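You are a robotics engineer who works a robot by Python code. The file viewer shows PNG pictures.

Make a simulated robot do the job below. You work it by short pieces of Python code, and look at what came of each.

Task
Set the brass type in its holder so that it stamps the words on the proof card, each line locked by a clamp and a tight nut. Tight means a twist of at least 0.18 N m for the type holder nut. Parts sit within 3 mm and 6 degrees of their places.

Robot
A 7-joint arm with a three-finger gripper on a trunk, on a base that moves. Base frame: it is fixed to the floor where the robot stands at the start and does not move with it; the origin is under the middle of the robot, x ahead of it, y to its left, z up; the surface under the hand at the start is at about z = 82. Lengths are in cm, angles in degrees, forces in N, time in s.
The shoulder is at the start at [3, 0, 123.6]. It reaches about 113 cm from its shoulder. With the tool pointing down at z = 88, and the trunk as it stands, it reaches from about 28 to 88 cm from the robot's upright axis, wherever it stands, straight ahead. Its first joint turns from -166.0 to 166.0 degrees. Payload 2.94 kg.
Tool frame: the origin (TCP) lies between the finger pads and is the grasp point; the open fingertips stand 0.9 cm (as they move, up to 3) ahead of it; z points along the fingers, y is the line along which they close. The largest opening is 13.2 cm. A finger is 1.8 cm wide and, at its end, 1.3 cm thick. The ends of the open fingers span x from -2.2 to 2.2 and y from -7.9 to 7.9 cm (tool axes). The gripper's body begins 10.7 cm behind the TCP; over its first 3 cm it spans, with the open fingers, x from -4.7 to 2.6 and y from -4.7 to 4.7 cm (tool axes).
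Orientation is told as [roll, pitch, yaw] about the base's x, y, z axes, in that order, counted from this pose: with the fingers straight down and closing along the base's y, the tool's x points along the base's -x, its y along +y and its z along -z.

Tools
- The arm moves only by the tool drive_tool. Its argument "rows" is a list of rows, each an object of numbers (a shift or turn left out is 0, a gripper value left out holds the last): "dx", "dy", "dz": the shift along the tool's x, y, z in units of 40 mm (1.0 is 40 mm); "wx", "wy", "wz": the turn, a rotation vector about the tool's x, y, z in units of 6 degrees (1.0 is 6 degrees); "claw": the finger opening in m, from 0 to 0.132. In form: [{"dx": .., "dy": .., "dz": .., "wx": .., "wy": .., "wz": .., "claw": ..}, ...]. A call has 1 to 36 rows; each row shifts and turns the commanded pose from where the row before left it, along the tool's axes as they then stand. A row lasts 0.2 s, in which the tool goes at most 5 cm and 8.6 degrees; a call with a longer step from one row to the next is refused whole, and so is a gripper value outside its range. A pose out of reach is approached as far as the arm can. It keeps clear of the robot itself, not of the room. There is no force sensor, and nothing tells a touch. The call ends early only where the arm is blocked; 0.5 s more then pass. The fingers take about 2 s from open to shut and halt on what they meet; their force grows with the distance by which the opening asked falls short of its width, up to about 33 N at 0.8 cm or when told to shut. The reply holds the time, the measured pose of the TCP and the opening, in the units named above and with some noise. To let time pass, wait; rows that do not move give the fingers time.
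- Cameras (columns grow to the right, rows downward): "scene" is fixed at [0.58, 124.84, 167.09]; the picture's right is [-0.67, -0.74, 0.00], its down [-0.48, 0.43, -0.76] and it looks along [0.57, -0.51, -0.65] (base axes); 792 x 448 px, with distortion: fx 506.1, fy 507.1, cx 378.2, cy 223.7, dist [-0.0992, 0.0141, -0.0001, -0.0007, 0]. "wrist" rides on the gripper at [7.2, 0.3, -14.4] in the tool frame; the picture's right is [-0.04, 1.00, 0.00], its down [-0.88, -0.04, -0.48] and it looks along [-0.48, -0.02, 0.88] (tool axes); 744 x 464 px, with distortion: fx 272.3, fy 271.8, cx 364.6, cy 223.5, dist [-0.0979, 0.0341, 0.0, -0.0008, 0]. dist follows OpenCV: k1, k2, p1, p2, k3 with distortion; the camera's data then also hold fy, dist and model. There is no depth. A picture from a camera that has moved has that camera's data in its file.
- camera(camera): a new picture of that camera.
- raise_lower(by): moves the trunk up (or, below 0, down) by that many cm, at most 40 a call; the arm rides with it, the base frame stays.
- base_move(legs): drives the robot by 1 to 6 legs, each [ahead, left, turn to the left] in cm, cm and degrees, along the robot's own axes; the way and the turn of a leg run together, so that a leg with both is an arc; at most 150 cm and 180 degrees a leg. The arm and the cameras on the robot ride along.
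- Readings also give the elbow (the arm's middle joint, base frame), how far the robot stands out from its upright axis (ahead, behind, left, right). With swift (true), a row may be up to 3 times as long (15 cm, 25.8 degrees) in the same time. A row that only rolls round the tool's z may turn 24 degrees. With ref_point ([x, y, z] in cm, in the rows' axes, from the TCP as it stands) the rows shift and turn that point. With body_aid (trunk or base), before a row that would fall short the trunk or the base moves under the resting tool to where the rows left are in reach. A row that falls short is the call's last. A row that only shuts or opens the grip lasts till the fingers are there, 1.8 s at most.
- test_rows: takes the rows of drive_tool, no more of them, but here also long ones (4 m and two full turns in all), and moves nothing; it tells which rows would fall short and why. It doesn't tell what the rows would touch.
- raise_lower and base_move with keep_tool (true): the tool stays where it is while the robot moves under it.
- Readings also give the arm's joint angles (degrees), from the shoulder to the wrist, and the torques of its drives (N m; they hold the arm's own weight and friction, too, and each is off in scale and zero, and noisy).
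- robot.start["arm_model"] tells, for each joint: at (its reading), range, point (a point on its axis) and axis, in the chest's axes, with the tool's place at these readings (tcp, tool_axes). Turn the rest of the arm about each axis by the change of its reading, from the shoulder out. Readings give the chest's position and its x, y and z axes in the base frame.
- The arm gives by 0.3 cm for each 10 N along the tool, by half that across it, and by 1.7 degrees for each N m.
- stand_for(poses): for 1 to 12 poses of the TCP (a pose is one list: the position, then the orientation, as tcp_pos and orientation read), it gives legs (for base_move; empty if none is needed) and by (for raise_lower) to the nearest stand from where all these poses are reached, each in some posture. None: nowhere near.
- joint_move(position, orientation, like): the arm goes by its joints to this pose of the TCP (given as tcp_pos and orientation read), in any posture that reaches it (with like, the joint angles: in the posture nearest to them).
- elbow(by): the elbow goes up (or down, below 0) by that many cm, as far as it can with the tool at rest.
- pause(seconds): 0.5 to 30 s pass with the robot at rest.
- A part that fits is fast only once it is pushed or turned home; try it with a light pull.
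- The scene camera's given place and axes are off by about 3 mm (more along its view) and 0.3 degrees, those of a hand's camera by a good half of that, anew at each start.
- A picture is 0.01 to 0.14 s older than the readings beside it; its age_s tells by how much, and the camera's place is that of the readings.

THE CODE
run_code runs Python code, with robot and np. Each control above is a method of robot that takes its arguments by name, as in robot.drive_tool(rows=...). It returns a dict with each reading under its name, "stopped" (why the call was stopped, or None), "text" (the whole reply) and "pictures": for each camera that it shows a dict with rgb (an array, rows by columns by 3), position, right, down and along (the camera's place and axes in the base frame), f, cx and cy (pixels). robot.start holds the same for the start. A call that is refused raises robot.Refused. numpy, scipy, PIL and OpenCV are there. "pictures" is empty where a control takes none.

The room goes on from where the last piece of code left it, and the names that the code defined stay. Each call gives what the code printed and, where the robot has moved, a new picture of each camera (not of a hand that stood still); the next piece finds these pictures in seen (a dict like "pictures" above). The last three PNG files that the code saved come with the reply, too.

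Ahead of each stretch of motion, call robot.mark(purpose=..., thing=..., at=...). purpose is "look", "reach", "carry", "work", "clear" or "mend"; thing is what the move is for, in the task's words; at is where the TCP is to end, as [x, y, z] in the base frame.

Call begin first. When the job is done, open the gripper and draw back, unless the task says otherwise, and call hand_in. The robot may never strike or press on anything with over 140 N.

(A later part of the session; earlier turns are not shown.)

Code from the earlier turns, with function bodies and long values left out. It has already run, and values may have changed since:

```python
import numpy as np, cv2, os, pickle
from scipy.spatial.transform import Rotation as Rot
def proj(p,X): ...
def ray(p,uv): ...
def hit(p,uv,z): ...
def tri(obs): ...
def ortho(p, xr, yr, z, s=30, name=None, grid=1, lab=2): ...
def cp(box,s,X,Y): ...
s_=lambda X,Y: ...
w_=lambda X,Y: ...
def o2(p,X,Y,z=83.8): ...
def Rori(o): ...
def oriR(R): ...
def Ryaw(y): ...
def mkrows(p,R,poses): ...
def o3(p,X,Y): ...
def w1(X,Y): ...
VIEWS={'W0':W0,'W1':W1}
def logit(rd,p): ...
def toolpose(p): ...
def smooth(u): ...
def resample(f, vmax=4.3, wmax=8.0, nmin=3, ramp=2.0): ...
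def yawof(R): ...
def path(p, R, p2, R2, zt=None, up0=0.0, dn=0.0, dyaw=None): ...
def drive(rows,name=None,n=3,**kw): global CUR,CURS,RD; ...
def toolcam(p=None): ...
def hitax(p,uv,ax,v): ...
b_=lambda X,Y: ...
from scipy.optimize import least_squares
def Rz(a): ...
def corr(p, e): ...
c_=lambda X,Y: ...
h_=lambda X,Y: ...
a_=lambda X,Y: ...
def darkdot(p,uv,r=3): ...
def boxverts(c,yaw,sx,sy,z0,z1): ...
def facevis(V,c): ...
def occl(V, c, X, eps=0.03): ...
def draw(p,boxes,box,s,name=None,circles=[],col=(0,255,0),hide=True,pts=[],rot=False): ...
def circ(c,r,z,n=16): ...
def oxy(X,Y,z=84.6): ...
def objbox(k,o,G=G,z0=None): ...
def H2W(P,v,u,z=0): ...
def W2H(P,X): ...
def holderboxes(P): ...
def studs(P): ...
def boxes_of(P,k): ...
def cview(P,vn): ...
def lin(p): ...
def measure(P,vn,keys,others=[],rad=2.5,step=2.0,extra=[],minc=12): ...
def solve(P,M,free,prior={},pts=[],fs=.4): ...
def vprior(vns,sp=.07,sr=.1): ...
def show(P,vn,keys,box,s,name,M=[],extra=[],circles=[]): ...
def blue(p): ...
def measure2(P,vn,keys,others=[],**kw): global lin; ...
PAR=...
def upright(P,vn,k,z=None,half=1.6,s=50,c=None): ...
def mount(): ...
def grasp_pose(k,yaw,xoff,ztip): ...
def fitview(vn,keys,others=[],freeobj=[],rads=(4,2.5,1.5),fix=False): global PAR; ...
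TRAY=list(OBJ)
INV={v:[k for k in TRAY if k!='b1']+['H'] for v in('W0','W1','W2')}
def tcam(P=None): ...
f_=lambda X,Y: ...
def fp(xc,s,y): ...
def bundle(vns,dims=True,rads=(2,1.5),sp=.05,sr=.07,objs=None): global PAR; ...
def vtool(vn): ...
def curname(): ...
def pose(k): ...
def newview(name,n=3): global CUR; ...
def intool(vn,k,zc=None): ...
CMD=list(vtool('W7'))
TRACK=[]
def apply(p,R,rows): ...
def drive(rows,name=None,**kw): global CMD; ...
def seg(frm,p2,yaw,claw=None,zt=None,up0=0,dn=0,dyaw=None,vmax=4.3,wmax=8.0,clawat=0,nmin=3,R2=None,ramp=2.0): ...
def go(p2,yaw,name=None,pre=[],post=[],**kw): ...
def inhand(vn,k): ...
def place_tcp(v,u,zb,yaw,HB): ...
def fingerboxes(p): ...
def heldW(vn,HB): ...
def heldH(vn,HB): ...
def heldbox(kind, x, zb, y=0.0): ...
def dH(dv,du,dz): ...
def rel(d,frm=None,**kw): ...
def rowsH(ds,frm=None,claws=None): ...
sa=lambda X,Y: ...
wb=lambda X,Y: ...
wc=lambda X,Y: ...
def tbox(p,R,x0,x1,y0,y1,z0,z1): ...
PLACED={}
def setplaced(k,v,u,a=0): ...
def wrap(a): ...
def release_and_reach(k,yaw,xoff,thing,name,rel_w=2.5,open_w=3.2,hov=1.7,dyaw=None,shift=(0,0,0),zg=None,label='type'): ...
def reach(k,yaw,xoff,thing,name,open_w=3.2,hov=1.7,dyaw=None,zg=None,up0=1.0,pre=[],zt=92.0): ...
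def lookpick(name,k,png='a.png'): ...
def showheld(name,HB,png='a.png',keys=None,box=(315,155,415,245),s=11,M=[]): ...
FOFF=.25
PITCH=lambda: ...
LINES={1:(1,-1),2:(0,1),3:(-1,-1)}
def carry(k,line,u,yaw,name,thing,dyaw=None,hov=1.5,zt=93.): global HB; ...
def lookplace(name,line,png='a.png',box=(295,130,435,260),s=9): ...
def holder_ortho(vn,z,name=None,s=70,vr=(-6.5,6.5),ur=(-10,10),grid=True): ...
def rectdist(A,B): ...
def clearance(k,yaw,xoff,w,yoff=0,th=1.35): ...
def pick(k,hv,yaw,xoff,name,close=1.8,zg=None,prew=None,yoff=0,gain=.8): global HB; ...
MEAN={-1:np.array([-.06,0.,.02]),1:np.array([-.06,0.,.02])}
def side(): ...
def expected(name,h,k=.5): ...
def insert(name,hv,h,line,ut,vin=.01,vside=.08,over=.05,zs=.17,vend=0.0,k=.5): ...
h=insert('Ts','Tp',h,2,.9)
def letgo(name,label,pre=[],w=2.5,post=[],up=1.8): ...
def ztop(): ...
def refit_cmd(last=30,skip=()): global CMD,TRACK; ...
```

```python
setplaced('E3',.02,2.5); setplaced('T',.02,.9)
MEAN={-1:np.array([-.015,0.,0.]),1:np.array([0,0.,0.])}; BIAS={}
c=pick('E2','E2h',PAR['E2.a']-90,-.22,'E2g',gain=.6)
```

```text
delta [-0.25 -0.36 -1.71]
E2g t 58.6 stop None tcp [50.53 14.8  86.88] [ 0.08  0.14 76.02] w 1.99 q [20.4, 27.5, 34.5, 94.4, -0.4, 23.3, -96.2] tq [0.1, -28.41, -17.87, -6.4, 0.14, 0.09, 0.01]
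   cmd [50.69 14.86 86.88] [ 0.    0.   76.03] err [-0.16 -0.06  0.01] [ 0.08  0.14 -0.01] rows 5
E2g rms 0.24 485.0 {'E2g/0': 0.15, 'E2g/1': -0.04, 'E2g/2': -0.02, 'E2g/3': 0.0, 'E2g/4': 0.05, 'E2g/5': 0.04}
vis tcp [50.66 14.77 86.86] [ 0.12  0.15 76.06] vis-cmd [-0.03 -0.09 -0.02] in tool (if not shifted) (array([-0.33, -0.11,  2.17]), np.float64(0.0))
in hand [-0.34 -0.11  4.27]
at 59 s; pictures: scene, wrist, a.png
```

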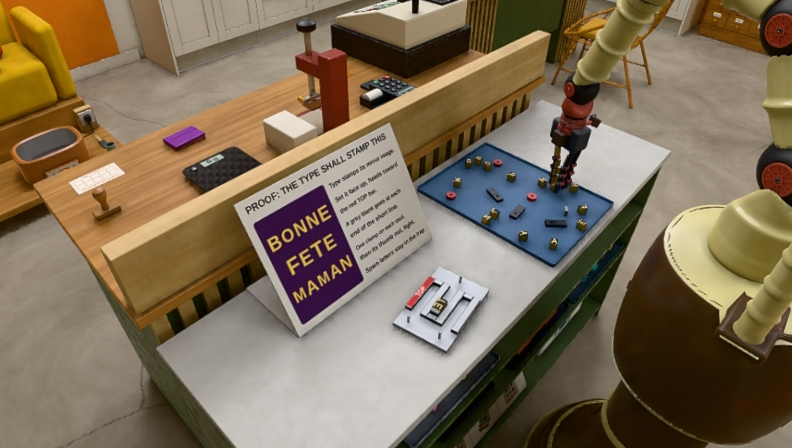

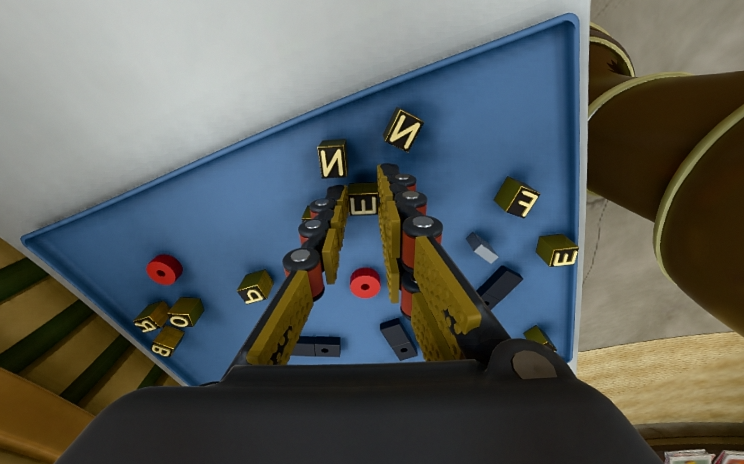

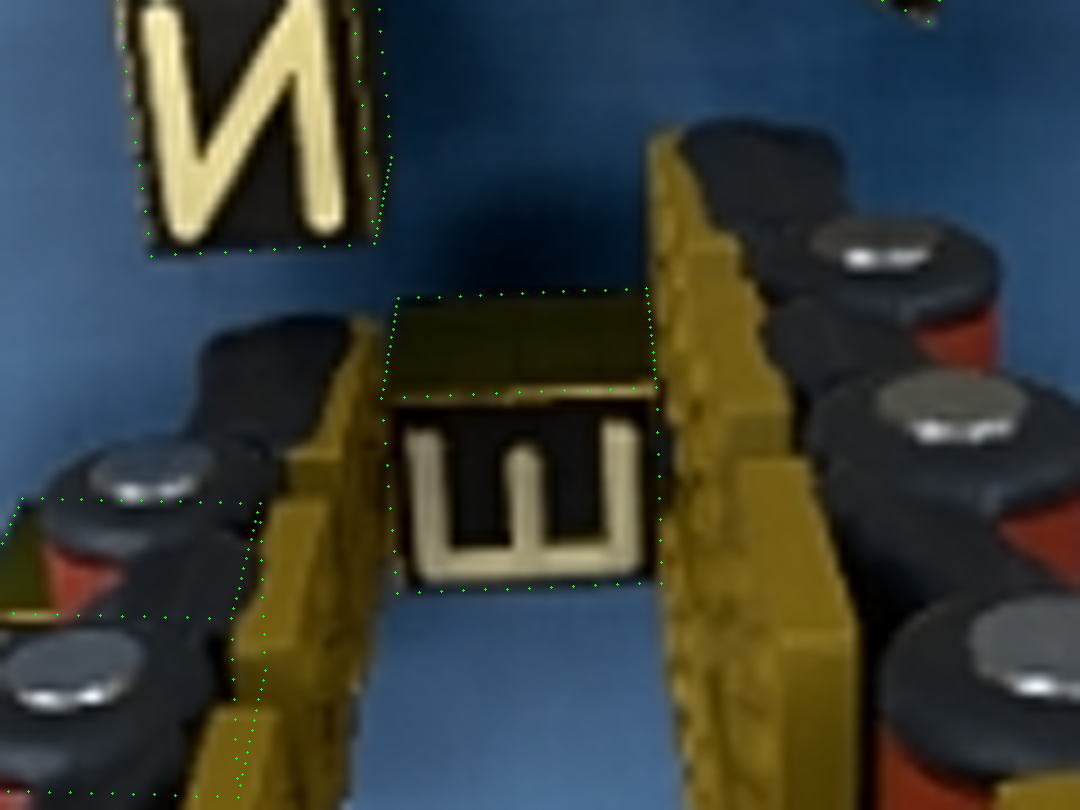

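```python
h=carry('E2',2,-1.4,PAR['H.a']-90,'E2p','brass type E',hov=1.55)
```

```text
E2p t 64.1 stop None tcp [43.9  67.55 89.02] [-5.000e-02 -2.600e-01 -7.638e+01] w 1.99 q [-38.8, 26.8, 33.5, 92.3, -0.5, 27.3, 115.6] tq [0.29, -29.75, -18.68, -6.98, 0.17, -0.06, -0.02]
   cmd [43.83 67.45 89.15] [  0.     0.   -76.39] err [ 0.08  0.1  -0.13] [-0.05 -0.26  0.01] rows 22
E2p rms 0.32 756.0 {'E2p/0': -0.06, 'E2p/1': -0.02, 'E2p/2': 0.03, 'E2p/3': -0.07, 'E2p/4': -0.02, 'E2p/5': -0.08}
held v,u,z,yaw [ 0.02 -1.36  1.46 -0.07] vis-cmd [ 0.01  0.07 -0.09] inH [ 0.02  0.06 -0.09] [-5.000e-02 -3.300e-01 -7.646e+01]
at 64 s; pictures: scene, wrist, a.png
```

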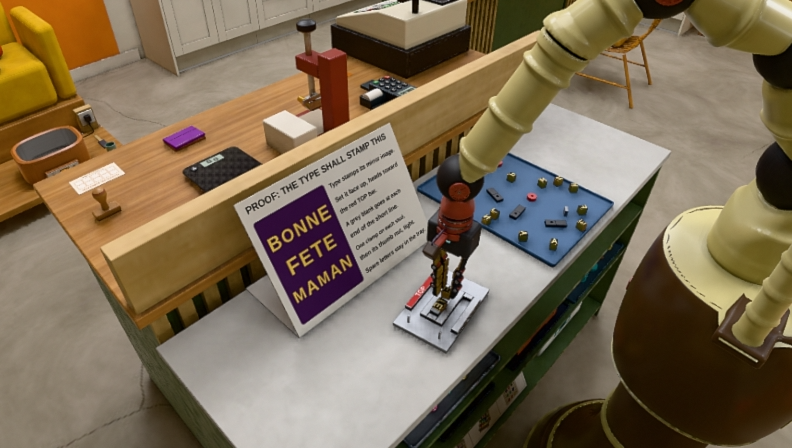

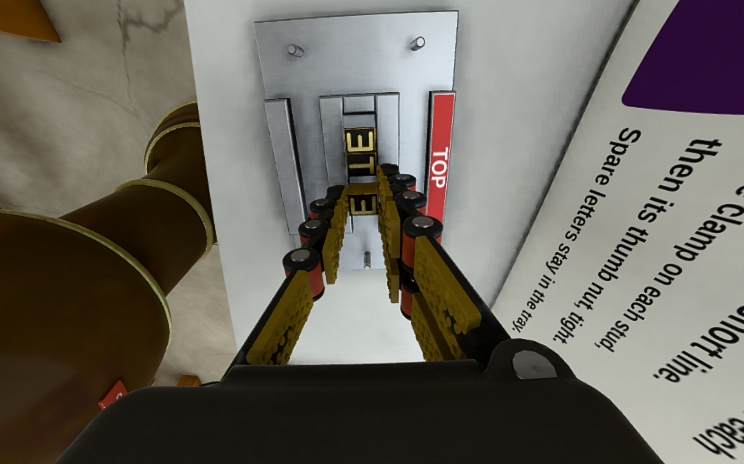

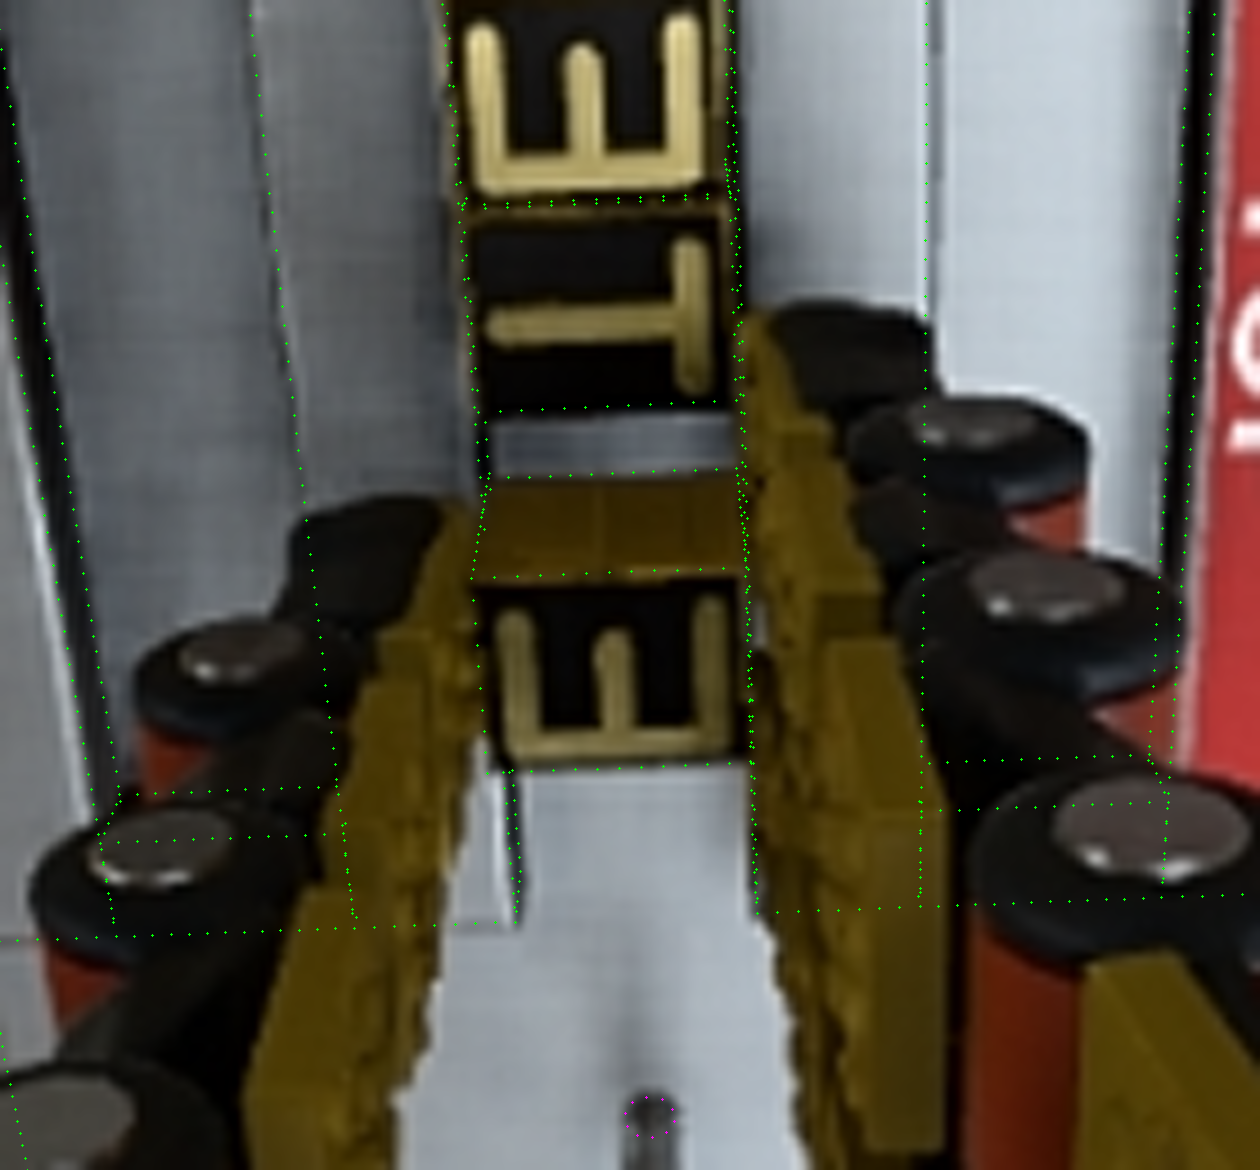

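```python
h=insert('E2s','E2p',h,2,-1.15,over=0,vin=0,vside=.07,vend=-.01)
```

```text
expected now [ 0.   -1.39  1.51]
E2s t 65.9 stop None tcp [43.75 67.68 87.7 ] [ 1.000e-02 -2.100e-01 -7.644e+01] w 1.99 q [-39.0, 28.0, 34.1, 91.7, -0.6, 26.1, 116.0] tq [-1.33, -29.24, -17.44, -5.51, 0.32, 0.49, 0.0]
   cmd [43.76 67.68 87.82] [  0.     0.   -76.39] err [-0.01 -0.   -0.12] [ 0.01 -0.21 -0.05] rows 8
E2s rms 0.33 776.0 {'E2s/0': -0.01, 'E2s/1': -0.01, 'E2s/2': 0.01, 'E2s/3': -0.06, 'E2s/4': -0.07, 'E2s/5': -0.03}
held v,u,z,yaw [-0.02 -1.21  0.12 -0.08] vis-cmd [-0.01 -0.03 -0.1 ] inH [-0.02 -0.03 -0.1 ] [ 7.000e-02 -2.900e-01 -7.647e+01]
at 66 s; pictures: scene, wrist, a.png
```

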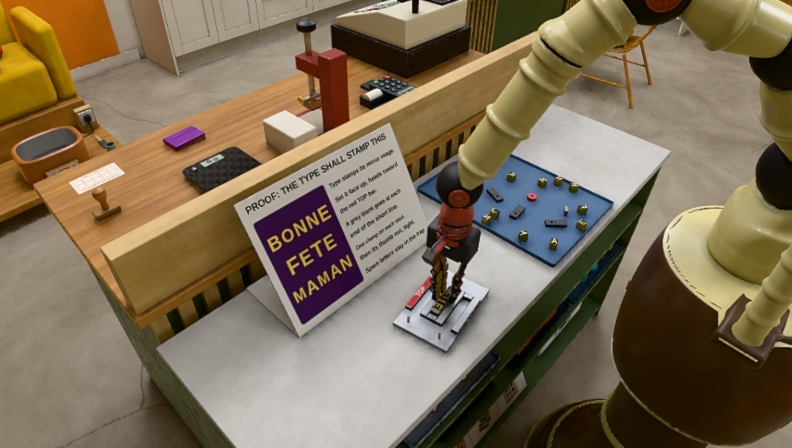

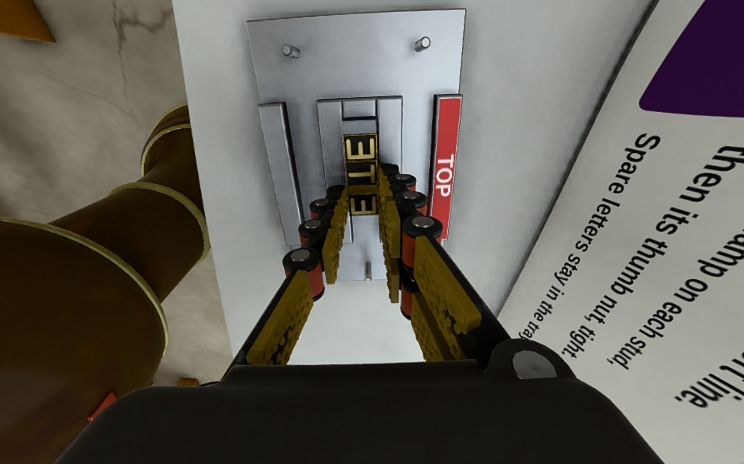

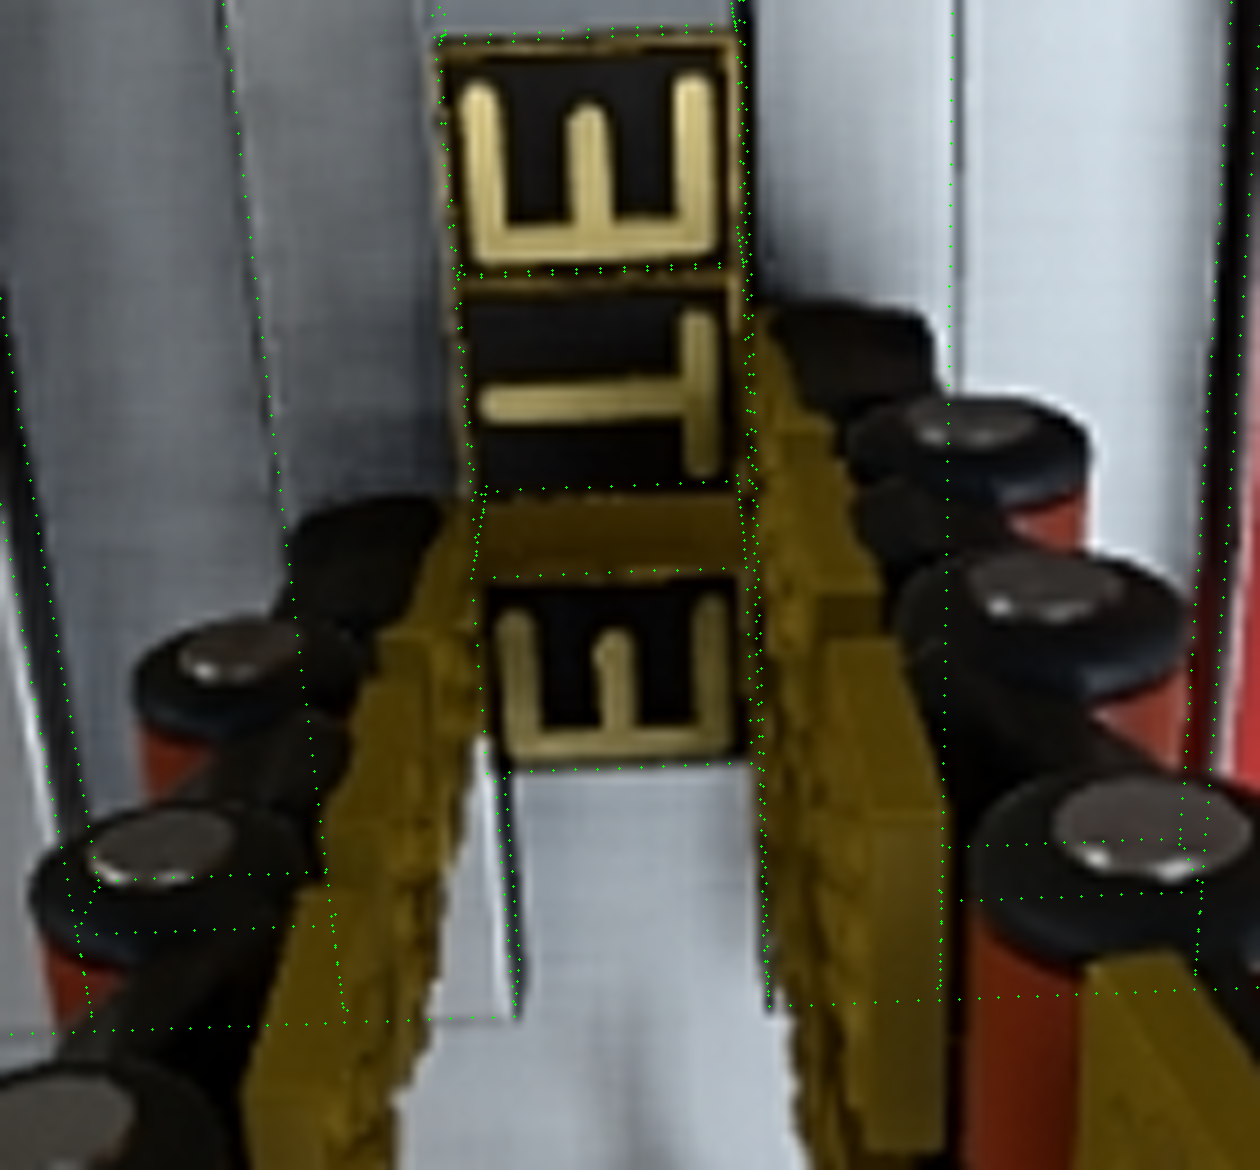

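```python
setplaced('E2',-.02,-1.2)
letgo('E2r','brass type E',pre=rowsH([(0,0,-.14)]),w=2.5)
holder_ortho('E2r',ztop(),'b.png',s=130,vr=(-2.5,2.5),ur=(-4,5))
print(clearance('F',PAR['F.a']+90,-.15,2.8))
reach('F',PAR['F.a']+90,-.17,'brass type F','Fh',open_w=2.9)
lookpick('Fh','F')
```

```text
E2rd t 66.6 stop None tcp [43.75 67.66 87.64] [ 5.000e-02 -1.900e-01 -7.645e+01] w 1.99 q [-39.0, 28.0, 34.1, 91.7, -0.7, 26.0, 116.0] tq [-0.04, -27.99, -17.08, -5.83, 0.3, 0.62, -0.07]
   cmd [43.76 67.68 87.68] [  0.     0.   -76.39] err [-0.   -0.02 -0.03] [ 0.05 -0.19 -0.05] rows 1
E2r t 68.5 stop None tcp [43.84 67.61 89.31] [-2.800e-01 -2.000e-02 -7.647e+01] w 2.48 q [-38.7, 27.3, 31.9, 93.4, 0.4, 27.3, 114.8] tq [0.51, -29.83, -18.95, -7.55, 0.27, -0.01, -0.04]
   cmd [43.76 67.68 89.48] [  0.     0.   -76.39] err [ 0.08 -0.08 -0.16] [-0.28 -0.02 -0.08] rows 5
E2r rms 0.34 781.0 {'E2r/0': -0.11, 'E2r/1': 0.04, 'E2r/2': 0.02, 'E2r/3': -0.02, 'E2r/4': 0.02, 'E2r/5': -0.03}
[(np.float64(1.19), 'pair', 'b2'), (np.float64(2.3), 'pair', 'E1')]
Fh t 72.9 stop None tcp [40.3  18.07 88.61] [-1.300e-01  2.000e-02 -3.586e+01] w 2.87 q [21.3, 15.8, 40.0, 109.1, -0.1, 14.9, 14.7] tq [-0.04, -22.49, -15.55, -4.8, 0.12, -0.06, 0.02]
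   cmd [40.19 18.09 88.59] [  0.     0.   -35.78] err [ 0.11 -0.01  0.02] [-0.13  0.02 -0.08] rows 15
Fh rms 0.29 751.0 {'Fh/0': 0.0, 'Fh/1': 0.01, 'Fh/2': 0.05, 'Fh/3': -0.07, 'Fh/4': -0.09, 'Fh/5': -0.11}
Fh rms 0.18 41.0 {'F.x': 40.3, 'F.y': 18.01, 'F.a': -126.42}
vis tcp [40.32 18.06 88.67] [ -0.13  -0.09 -35.96] vis-cmd [ 0.13 -0.03  0.08] in tool (array([-0.  , -0.05,  3.99]), np.float64(-179.5))
at 73 s; pictures: scene, wrist, b.png, a.png
```

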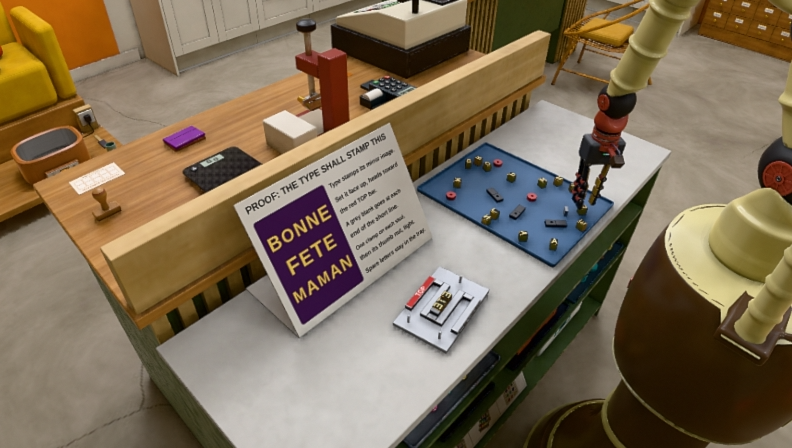

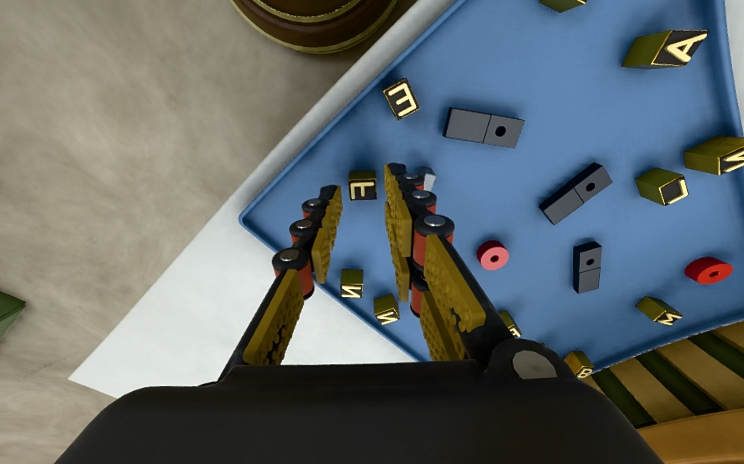

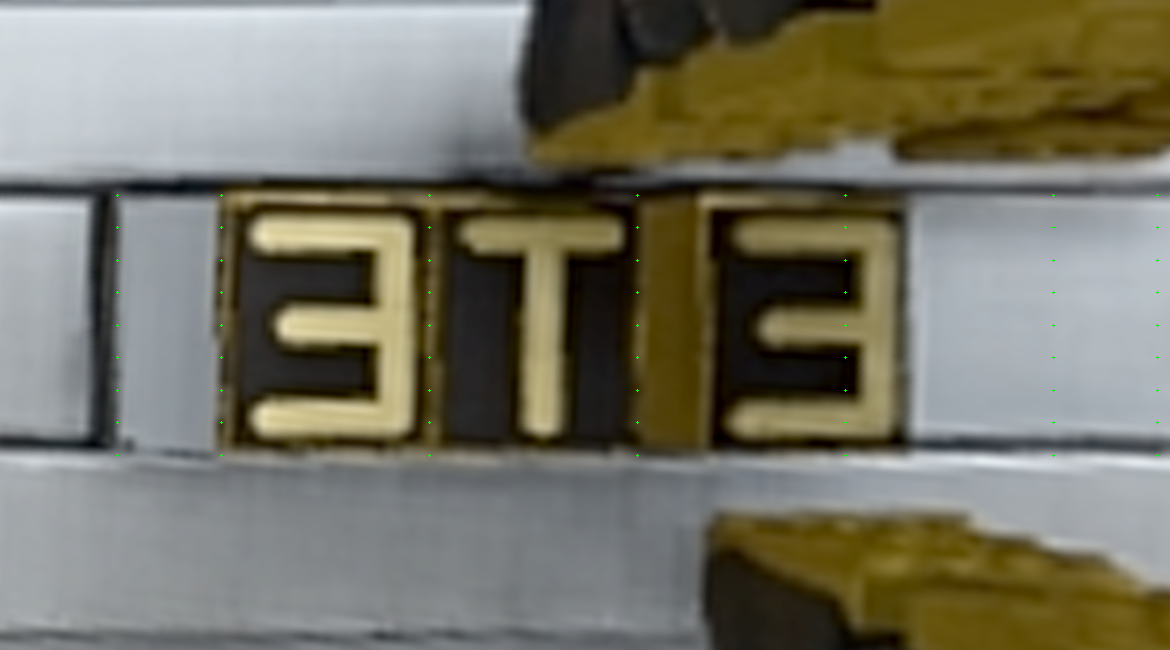

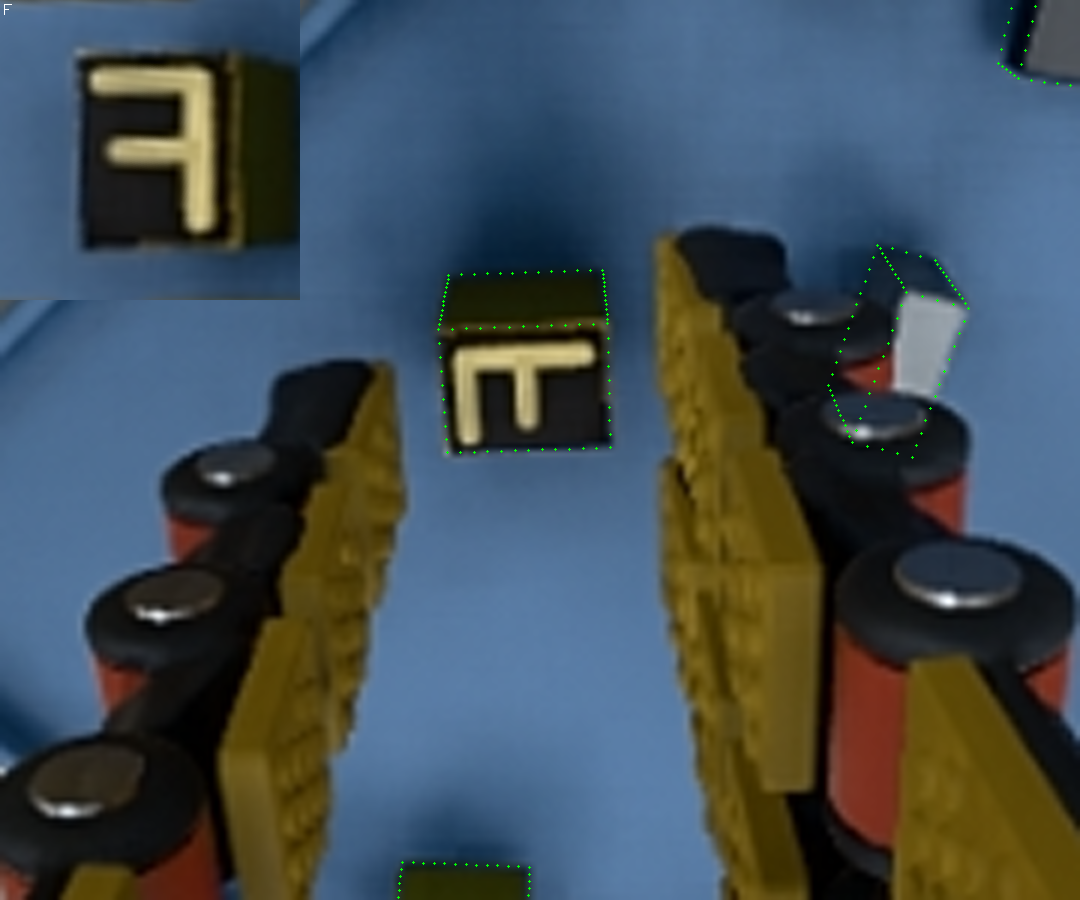

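```python
c=pick('F','Fh',PAR['F.a']+90,-.19,'Fg',gain=.6)
os.replace('a.png','b.png')
assert 1.9<RD['gripper_width']<2.1 and abs(c[0]+.19)<.2
h=carry('F',2,-3.25,PAR['H.a']+90,'Fp','brass type F',hov=1.55)
```

```text
delta [-0.13  0.05 -1.75]
Fg t 75.0 stop None tcp [40.16 18.09 86.81] [ -0.1    0.18 -36.42] w 2.0 q [21.3, 17.8, 41.1, 108.0, -0.1, 13.1, 15.1] tq [0.17, -23.22, -15.44, -4.05, 0.17, 0.02, -0.01]
   cmd [40.06 18.14 86.84] [  0.     0.   -36.42] err [ 0.1  -0.05 -0.03] [-0.1   0.18 -0.01] rows 5
Fg rms 0.3 758.0 {'Fg/0': -0.04, 'Fg/1': 0.08, 'Fg/2': 0.03, 'Fg/3': -0.08, 'Fg/4': -0.0, 'Fg/5': -0.04}
vis tcp [40.12 18.14 86.85] [ -0.16   0.14 -36.47] vis-cmd [0.06 0.01 0.01] in tool (if not shifted) (array([-0.23,  0.  ,  2.16]), np.float64(180.0))
in hand [-0.23  0.01  4.26]
Fp t 80.3 stop None tcp [44.34 65.15 89.01] [2.0000e-02 2.4000e-01 1.0373e+02] w 2.0 q [-36.4, 25.9, 34.5, 93.7, -0.4, 25.8, -66.9] tq [0.44, -29.1, -18.28, -6.74, 0.22, -0.01, -0.03]
   cmd [44.4  65.1  89.14] [  0.     0.   103.61] err [-0.06  0.05 -0.13] [0.02 0.24 0.12] rows 21
Fp rms 0.36 519.0 {'Fp/0': -0.01, 'Fp/1': -0.11, 'Fp/2': 0.02, 'Fp/3': -0.18, 'Fp/4': -0.01, 'Fp/5': -0.03}
held v,u,z,yaw [-0.09 -3.37  1.41  0.09] vis-cmd [-0.07 -0.11 -0.14] inH [-0.09 -0.09 -0.14] [6.000e-02 4.200e-01 1.037e+02]
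at 80 s; pictures: scene, wrist, b.png, a.png
```

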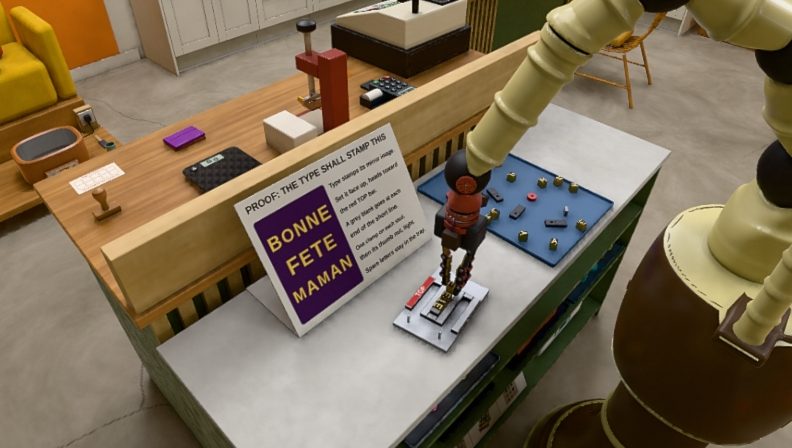

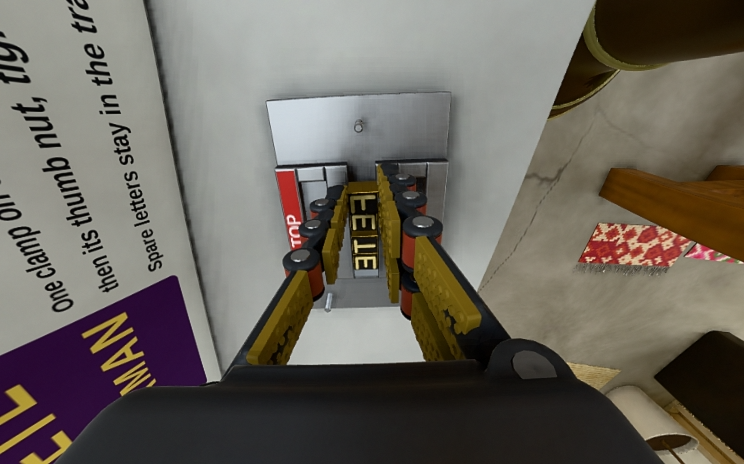

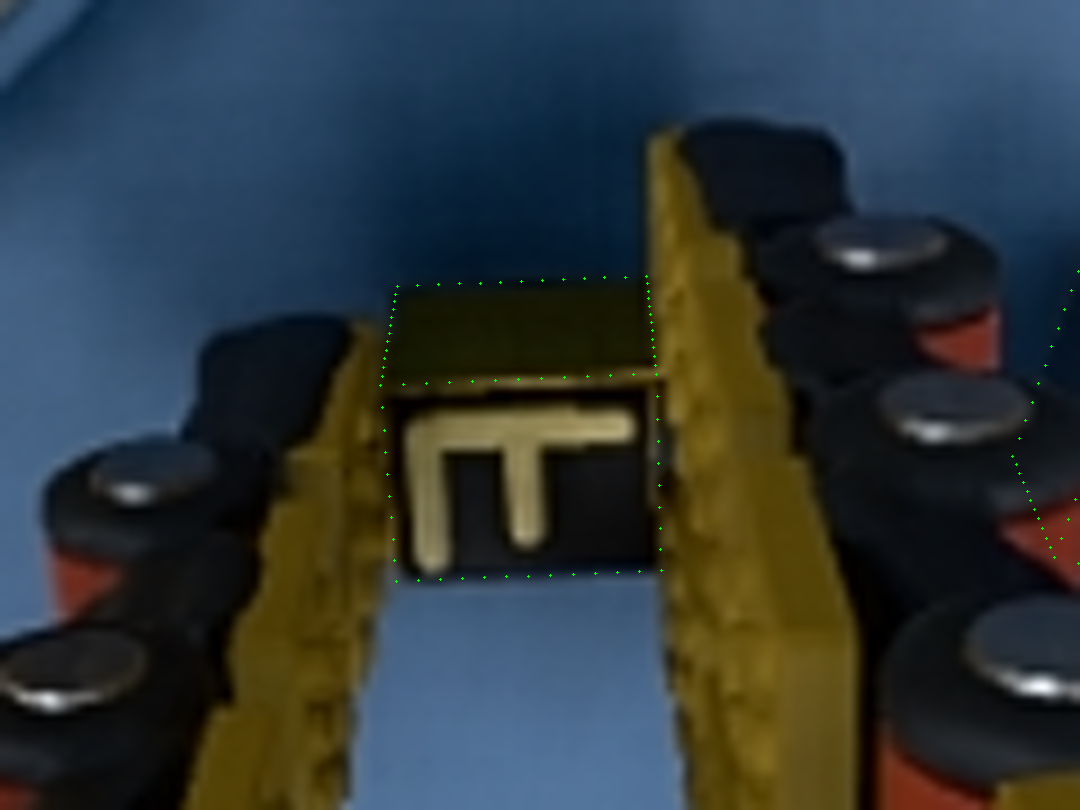

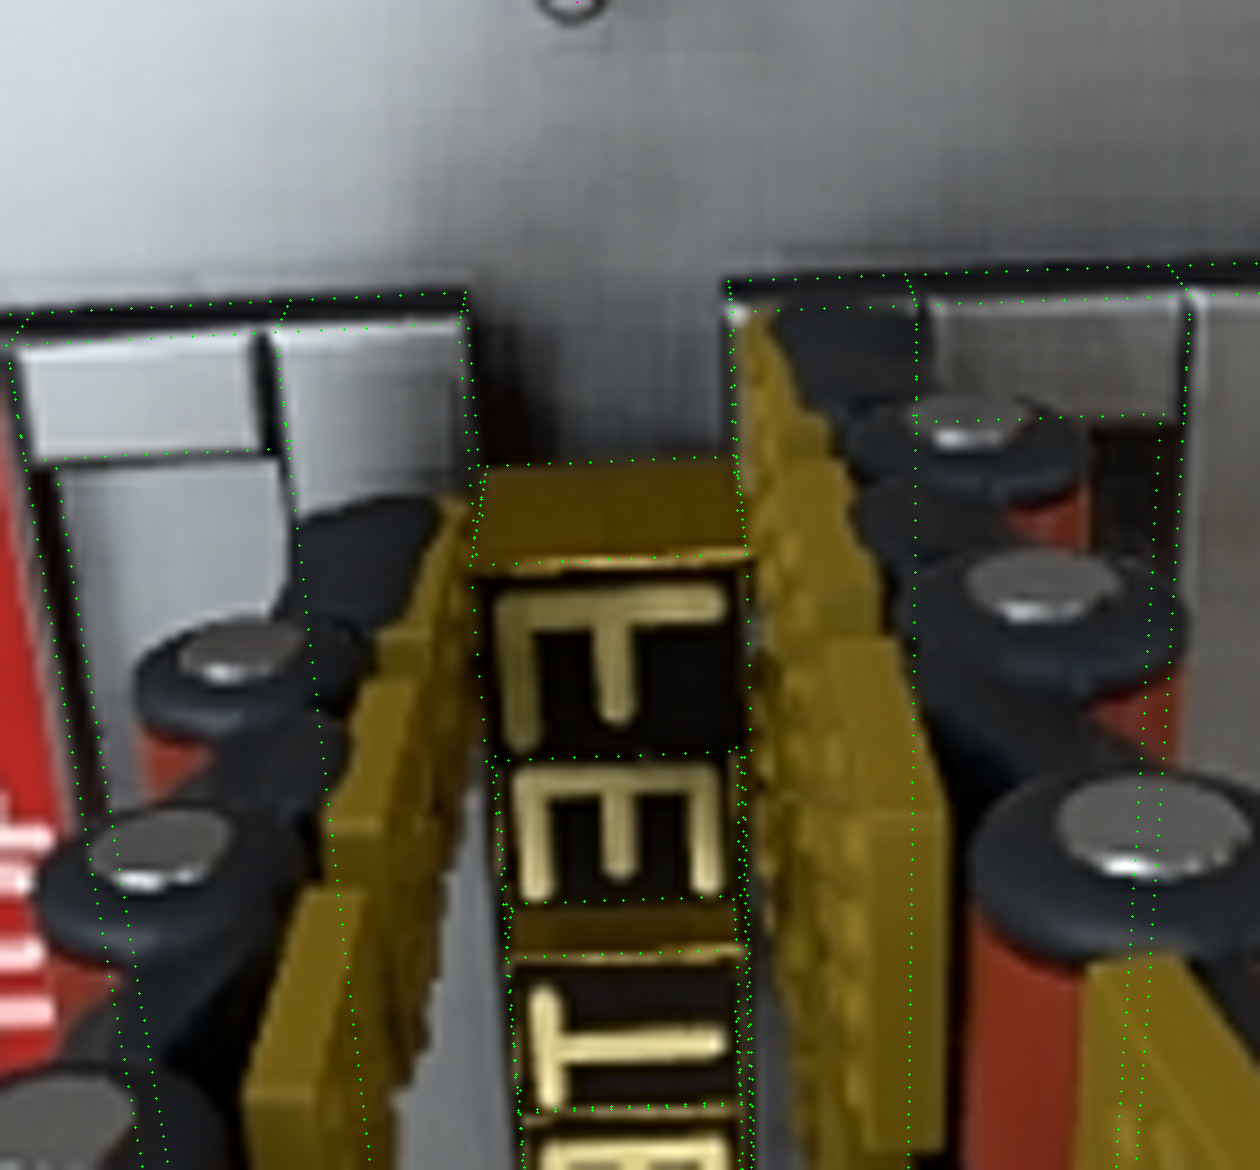

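```python
INV['Fh']=list(TRAY)+['F']
for v in['E2p','E2r','Fp']: INV[v]=['H']
BV=['W0','W1','W2','W3','W5','W6','W8','W10','E3h','E3p','Th','Tp','Tr','E2h','E2p','E2r','Fh','Fp']
bundle(BV,rads=(1.5,))
fitview('Fg',INV['Fg'],rads=(2,1.5)); p,R=vtool('Fg'); c=R.T@(np.array([PAR['F.x'],PAR['F.y'],PAR['zt']])-p); HB=heldbox('L',c[0],c[2],0); print(c)
for k,(v,u) in {'b1':(.02,3.7),'E3':(.02,2.5),'T':(.02,.9),'E2':(0,-1.2)}.items(): setplaced(k,v,u)
h=lookplace('Fp',2,png=None)
def insert(name,hv,h,line,ut,vin=.0,vside=.08,over=.05,zs=.17,vend=0.0,k=.5,ue=None):
    sg=LINES[line][1]; sd=side(); c=expected(hv,h,k); print('expected now',c.round(2))
    u0=c[1]
    if ue is None: ue=ut-sg*.35
    if sg*(u0-ue)>0: ue=u0
    pts=[(sd*vin,u0+(ue-u0)*.3,min(c[2],1.3)),(sd*vin,u0+(ue-u0)*.6,1.08),(sd*vin,ue,.8),(sd*vside,ue,.68),(sd*vside,ue,.42),(sd*vside,ue+sg*.05,zs)]
    n=max(2,int(np.ceil(abs(ut-ue)/.3)))
    for i in range(1,n+1): pts.append((sd*(vside+(vend-vside)*(i/n)**2),ue+sg*.05+(ut+sg*over-ue-sg*.05)*(1-(1-i/n)**1.4),zs))
    P_=np.vstack([c,pts]); drive(rowsH(np.diff(P_,axis=0)),name)
    return lookplace(name,line)
```

```text
rms 0.2861081947573097 14297.0
{'m0': 0.2, 'm1': 0.02, 'm2': 0.23, 'm3': -0.01, 'm4': -0.29, 'm5': 0.06, 'tipz': 2.84, 'padw': 0.86, 'H.x': 43.59, 'H.y': 68.52, 'H.a': 13.59, 'zt': 82.55, 'lh': 1.98, 'lw': 1.57, 'lz': 2.1, 'bw': 0.78, 'bz': 1.92, 'cl': 5.33, 'cw': 1.98, 'cz': 0.95, 'zp': 83.07, 'pl': 19.52, 'pw': 12.74, 'pt': 0.85, 'wl': 10.22, 'ww': 1.47, 'chw': 2.21, 'wh': 0.94, 'st': 0.96}
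W0 [0.06, 0.03, -0.03, -0.01, -0.08, 0.04]
W1 [0.0, -0.03, 0.01, -0.03, -0.01, 0.01]
W2 [0.1, 0.06, -0.04, -0.02, -0.07, -0.01]
W3 [-0.02, -0.02, -0.15, -0.06, 0.02, 0.13]
W5 [-0.04, 0.04, 0.06, -0.04, 0.04, -0.02]
W6 [0.06, -0.0, -0.03, -0.03, -0.02, -0.02]
W8 [0.02, 0.05, 0.06, 0.03, -0.02, 0.01]
W10 [0.0, 0.03, 0.01, 0.02, -0.0, 0.02]
E3h [0.07, -0.03, 0.02, -0.02, -0.06, -0.02]
E3p [-0.02, -0.05, 0.03, -0.05, 0.0, -0.01]
Th [-0.03, -0.02, -0.07, 0.03, -0.04, 0.01]
Tp [0.09, 0.02, 0.05, 0.01, -0.08, 0.0]
Tr [-0.04, 0.03, 0.03, 0.02, 0.01, -0.02]
E2h [-0.07, 0.01, -0.02, 0.01, 0.05, 0.03]
E2p [-0.04, -0.02, 0.02, -0.03, 0.0, -0.04]
E2r [-0.09, 0.05, 0.02, 0.01, 0.03, -0.01]
Fh [0.01, -0.01, 0.04, -0.05, -0.05, -0.07]
Fp [0.01, -0.08, -0.0, -0.11, -0.01, -0.02]
Fg rms 0.28 757.0 {'Fg/0': -0.04, 'Fg/1': 0.07, 'Fg/2': 0.01, 'Fg/3': -0.08, 'Fg/4': 0.01, 'Fg/5': -0.02}
[-0.24889615  0.0067759   4.2674305 ]
Fp rms 0.37 515.0 {'Fp/0': 0.0, 'Fp/1': -0.07, 'Fp/2': -0.0, 'Fp/3': -0.15, 'Fp/4': -0.03, 'Fp/5': -0.01}
held v,u,z,yaw [-0.09 -3.34  1.4   0.13] vis-cmd [-0.05 -0.06 -0.15] inH [-0.06 -0.04 -0.15] [3.0000e-02 4.0000e-01 1.0372e+02]
at 80 s; pictures: none, as the robot has not moved
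```

```python
FOFF=.23
h=insert('Fs','Fp',h,2,-2.3,ue=-3.15,vin=.0,vside=.08,over=.06,k=.6)
```

```text
expected now [-0.07 -3.32  1.46]
Fs t 82.4 stop None tcp [44.32 66.03 87.67] [  0.11   0.36 103.61] w 2.0 q [-37.4, 27.7, 34.6, 92.2, -0.6, 25.4, -65.8] tq [-0.62, -29.03, -19.09, -7.56, 0.32, -0.15, -0.05]
   cmd [44.21 66.17 87.85] [  0.     0.   103.61] err [ 0.12 -0.13 -0.18] [0.11 0.36 0.01] rows 9
Fs rms 0.37 527.0 {'Fs/0': -0.04, 'Fs/1': 0.02, 'Fs/2': 0.07, 'Fs/3': -0.07, 'Fs/4': 0.03, 'Fs/5': 0.01}
held v,u,z,yaw [ 0.07 -2.35  0.16  0.04] vis-cmd [ 0.07 -0.13 -0.12] inH [ 0.04 -0.14 -0.12] [  0.15   0.42 103.63]
at 82 s; pictures: scene, wrist, a.png
```

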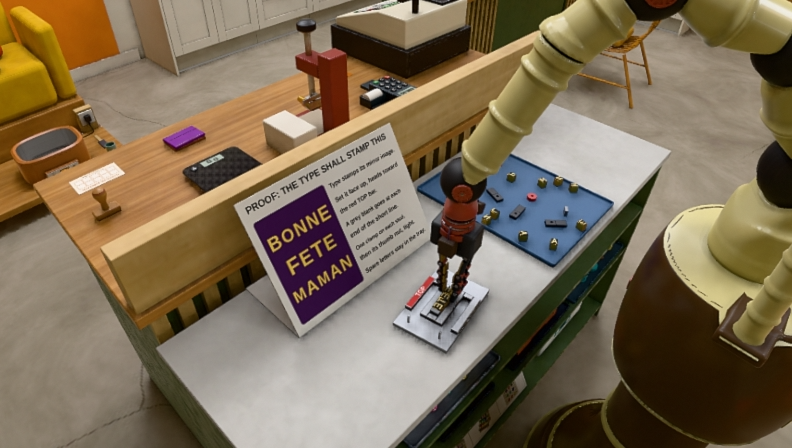

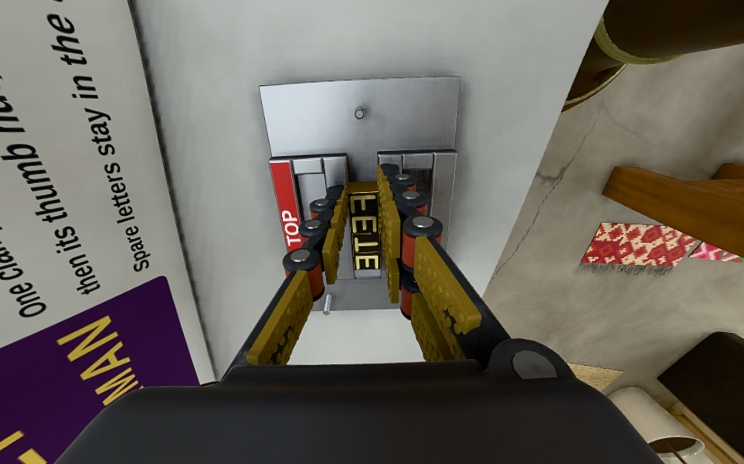

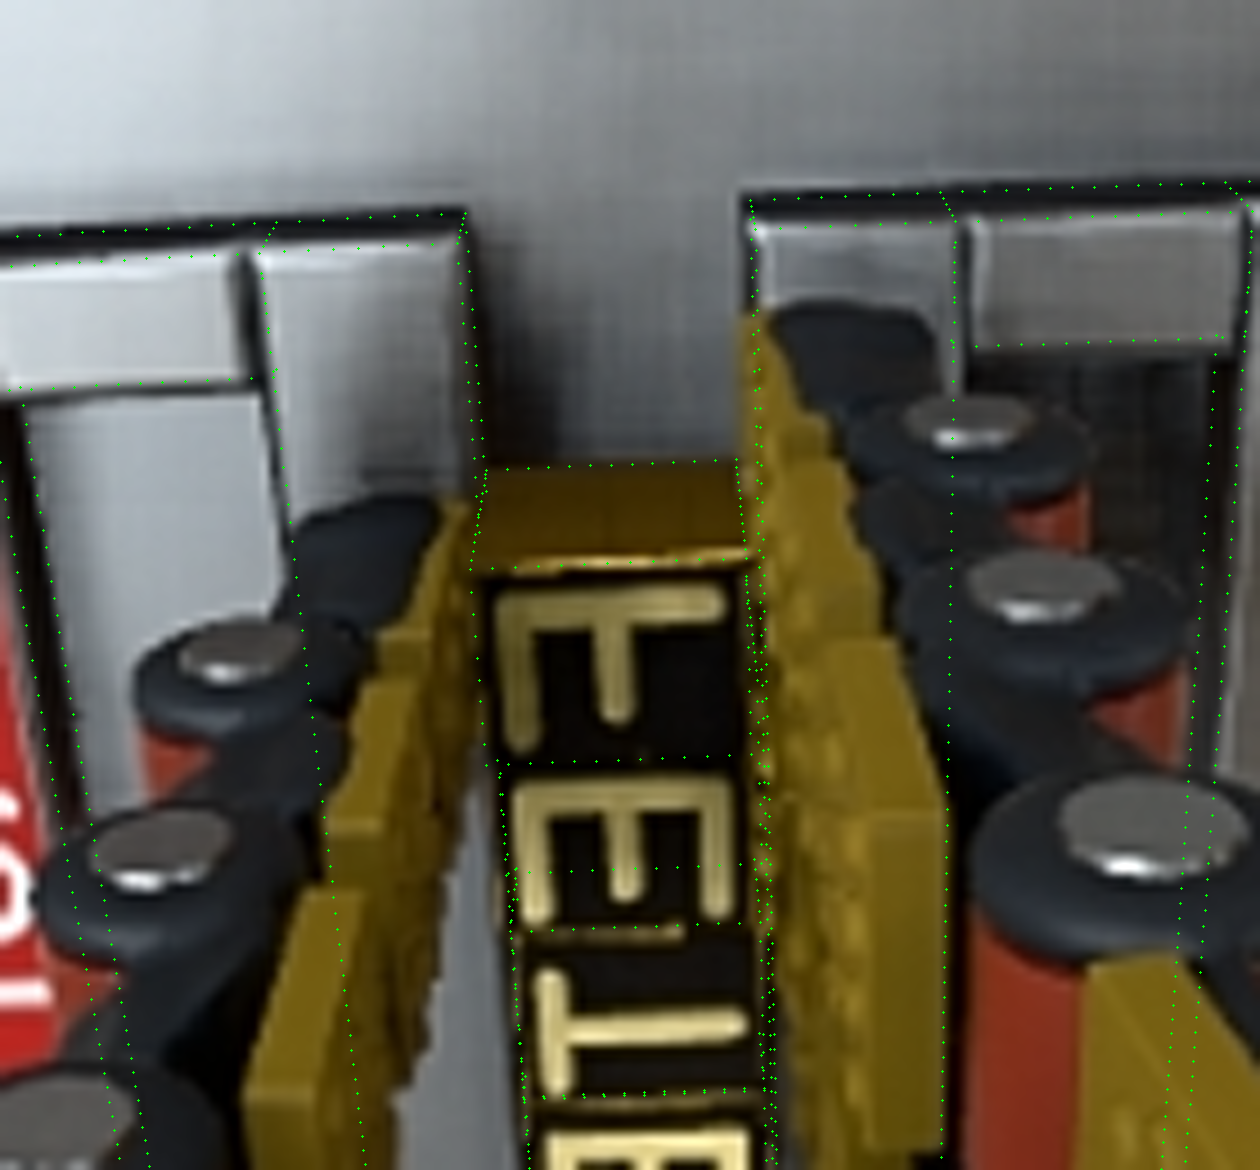

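```python
setplaced('E2',.03,-.7); setplaced('F',.03,-2.3)
letgo('Fr','brass type F',pre=rowsH([(-.04,.05,-.03),(0,0,-.13)]),w=2.5)
holder_ortho('Fr',ztop(),'b.png',s=130,vr=(-2.5,2.5),ur=(-5,5))
print(clearance('b2',PAR['b2.a']+90,-.65,2.9))
reach('b2',PAR['b2.a']+90,-.65,'grey blank','b2h',open_w=2.9,zg=1.25)
lookpick('b2h','b2')
```

```text
Frd t 83.1 stop None tcp [44.3  66.08 87.62] [7.000e-02 4.000e-01 1.036e+02] w 2.0 q [-37.5, 27.8, 34.6, 92.1, -0.8, 25.3, -65.5] tq [-1.85, -29.0, -18.76, -7.87, 0.45, -0.31, 0.02]
   cmd [44.15 66.2  87.69] [  0.     0.   103.61] err [ 0.14 -0.13 -0.07] [ 0.07  0.4  -0.01] rows 2
Fr t 84.9 stop None tcp [44.25 66.23 89.24] [-6.0000e-02 -1.0000e-02  1.0369e+02] w 2.46 q [-37.3, 25.9, 34.2, 93.2, 0.2, 26.4, -66.6] tq [0.24, -28.9, -18.69, -7.29, 0.16, 0.12, -0.02]
   cmd [44.15 66.2  89.49] [  0.     0.   103.61] err [ 0.1   0.03 -0.25] [-0.06 -0.01  0.08] rows 5
Fr rms 0.36 501.0 {'Fr/0': -0.08, 'Fr/1': -0.1, 'Fr/2': 0.12, 'Fr/3': -0.14, 'Fr/4': 0.06, 'Fr/5': -0.0}
[(np.float64(1.17), 'pair', 'E1'), (np.float64(5.35), 'single', 'E1')]
b2h t 88.5 stop None tcp [42.47 21.08 88.52] [-9.00e-02  3.00e-02  3.77e+01] w 2.88 q [16.4, 16.4, 40.3, 107.2, 0.0, 15.7, -54.0] tq [0.26, -25.2, -13.04, -5.9, 0.22, 0.17, -0.03]
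   cmd [42.53 21.29 88.45] [ 0.    0.   37.43] err [-0.06 -0.22  0.06] [-0.09  0.03  0.27] rows 14
b2h rms 0.2 326.0 {'b2h/0': 0.06, 'b2h/1': 0.01, 'b2h/2': -0.07, 'b2h/3': 0.06, 'b2h/4': 0.0, 'b2h/5': -0.06}
b2h rms 0.34 30.0 {'b2.x': 43.06, 'b2.y': 21.66, 'b2.a': -52.64}
vis tcp [42.54 21.09 88.45] [-0.04 -0.   37.64] vis-cmd [ 0.01 -0.2  -0.01] in tool (array([-0.76,  0.13,  3.97]), np.float64(-179.7))
at 89 s; pictures: scene, wrist, b.png, a.png
```

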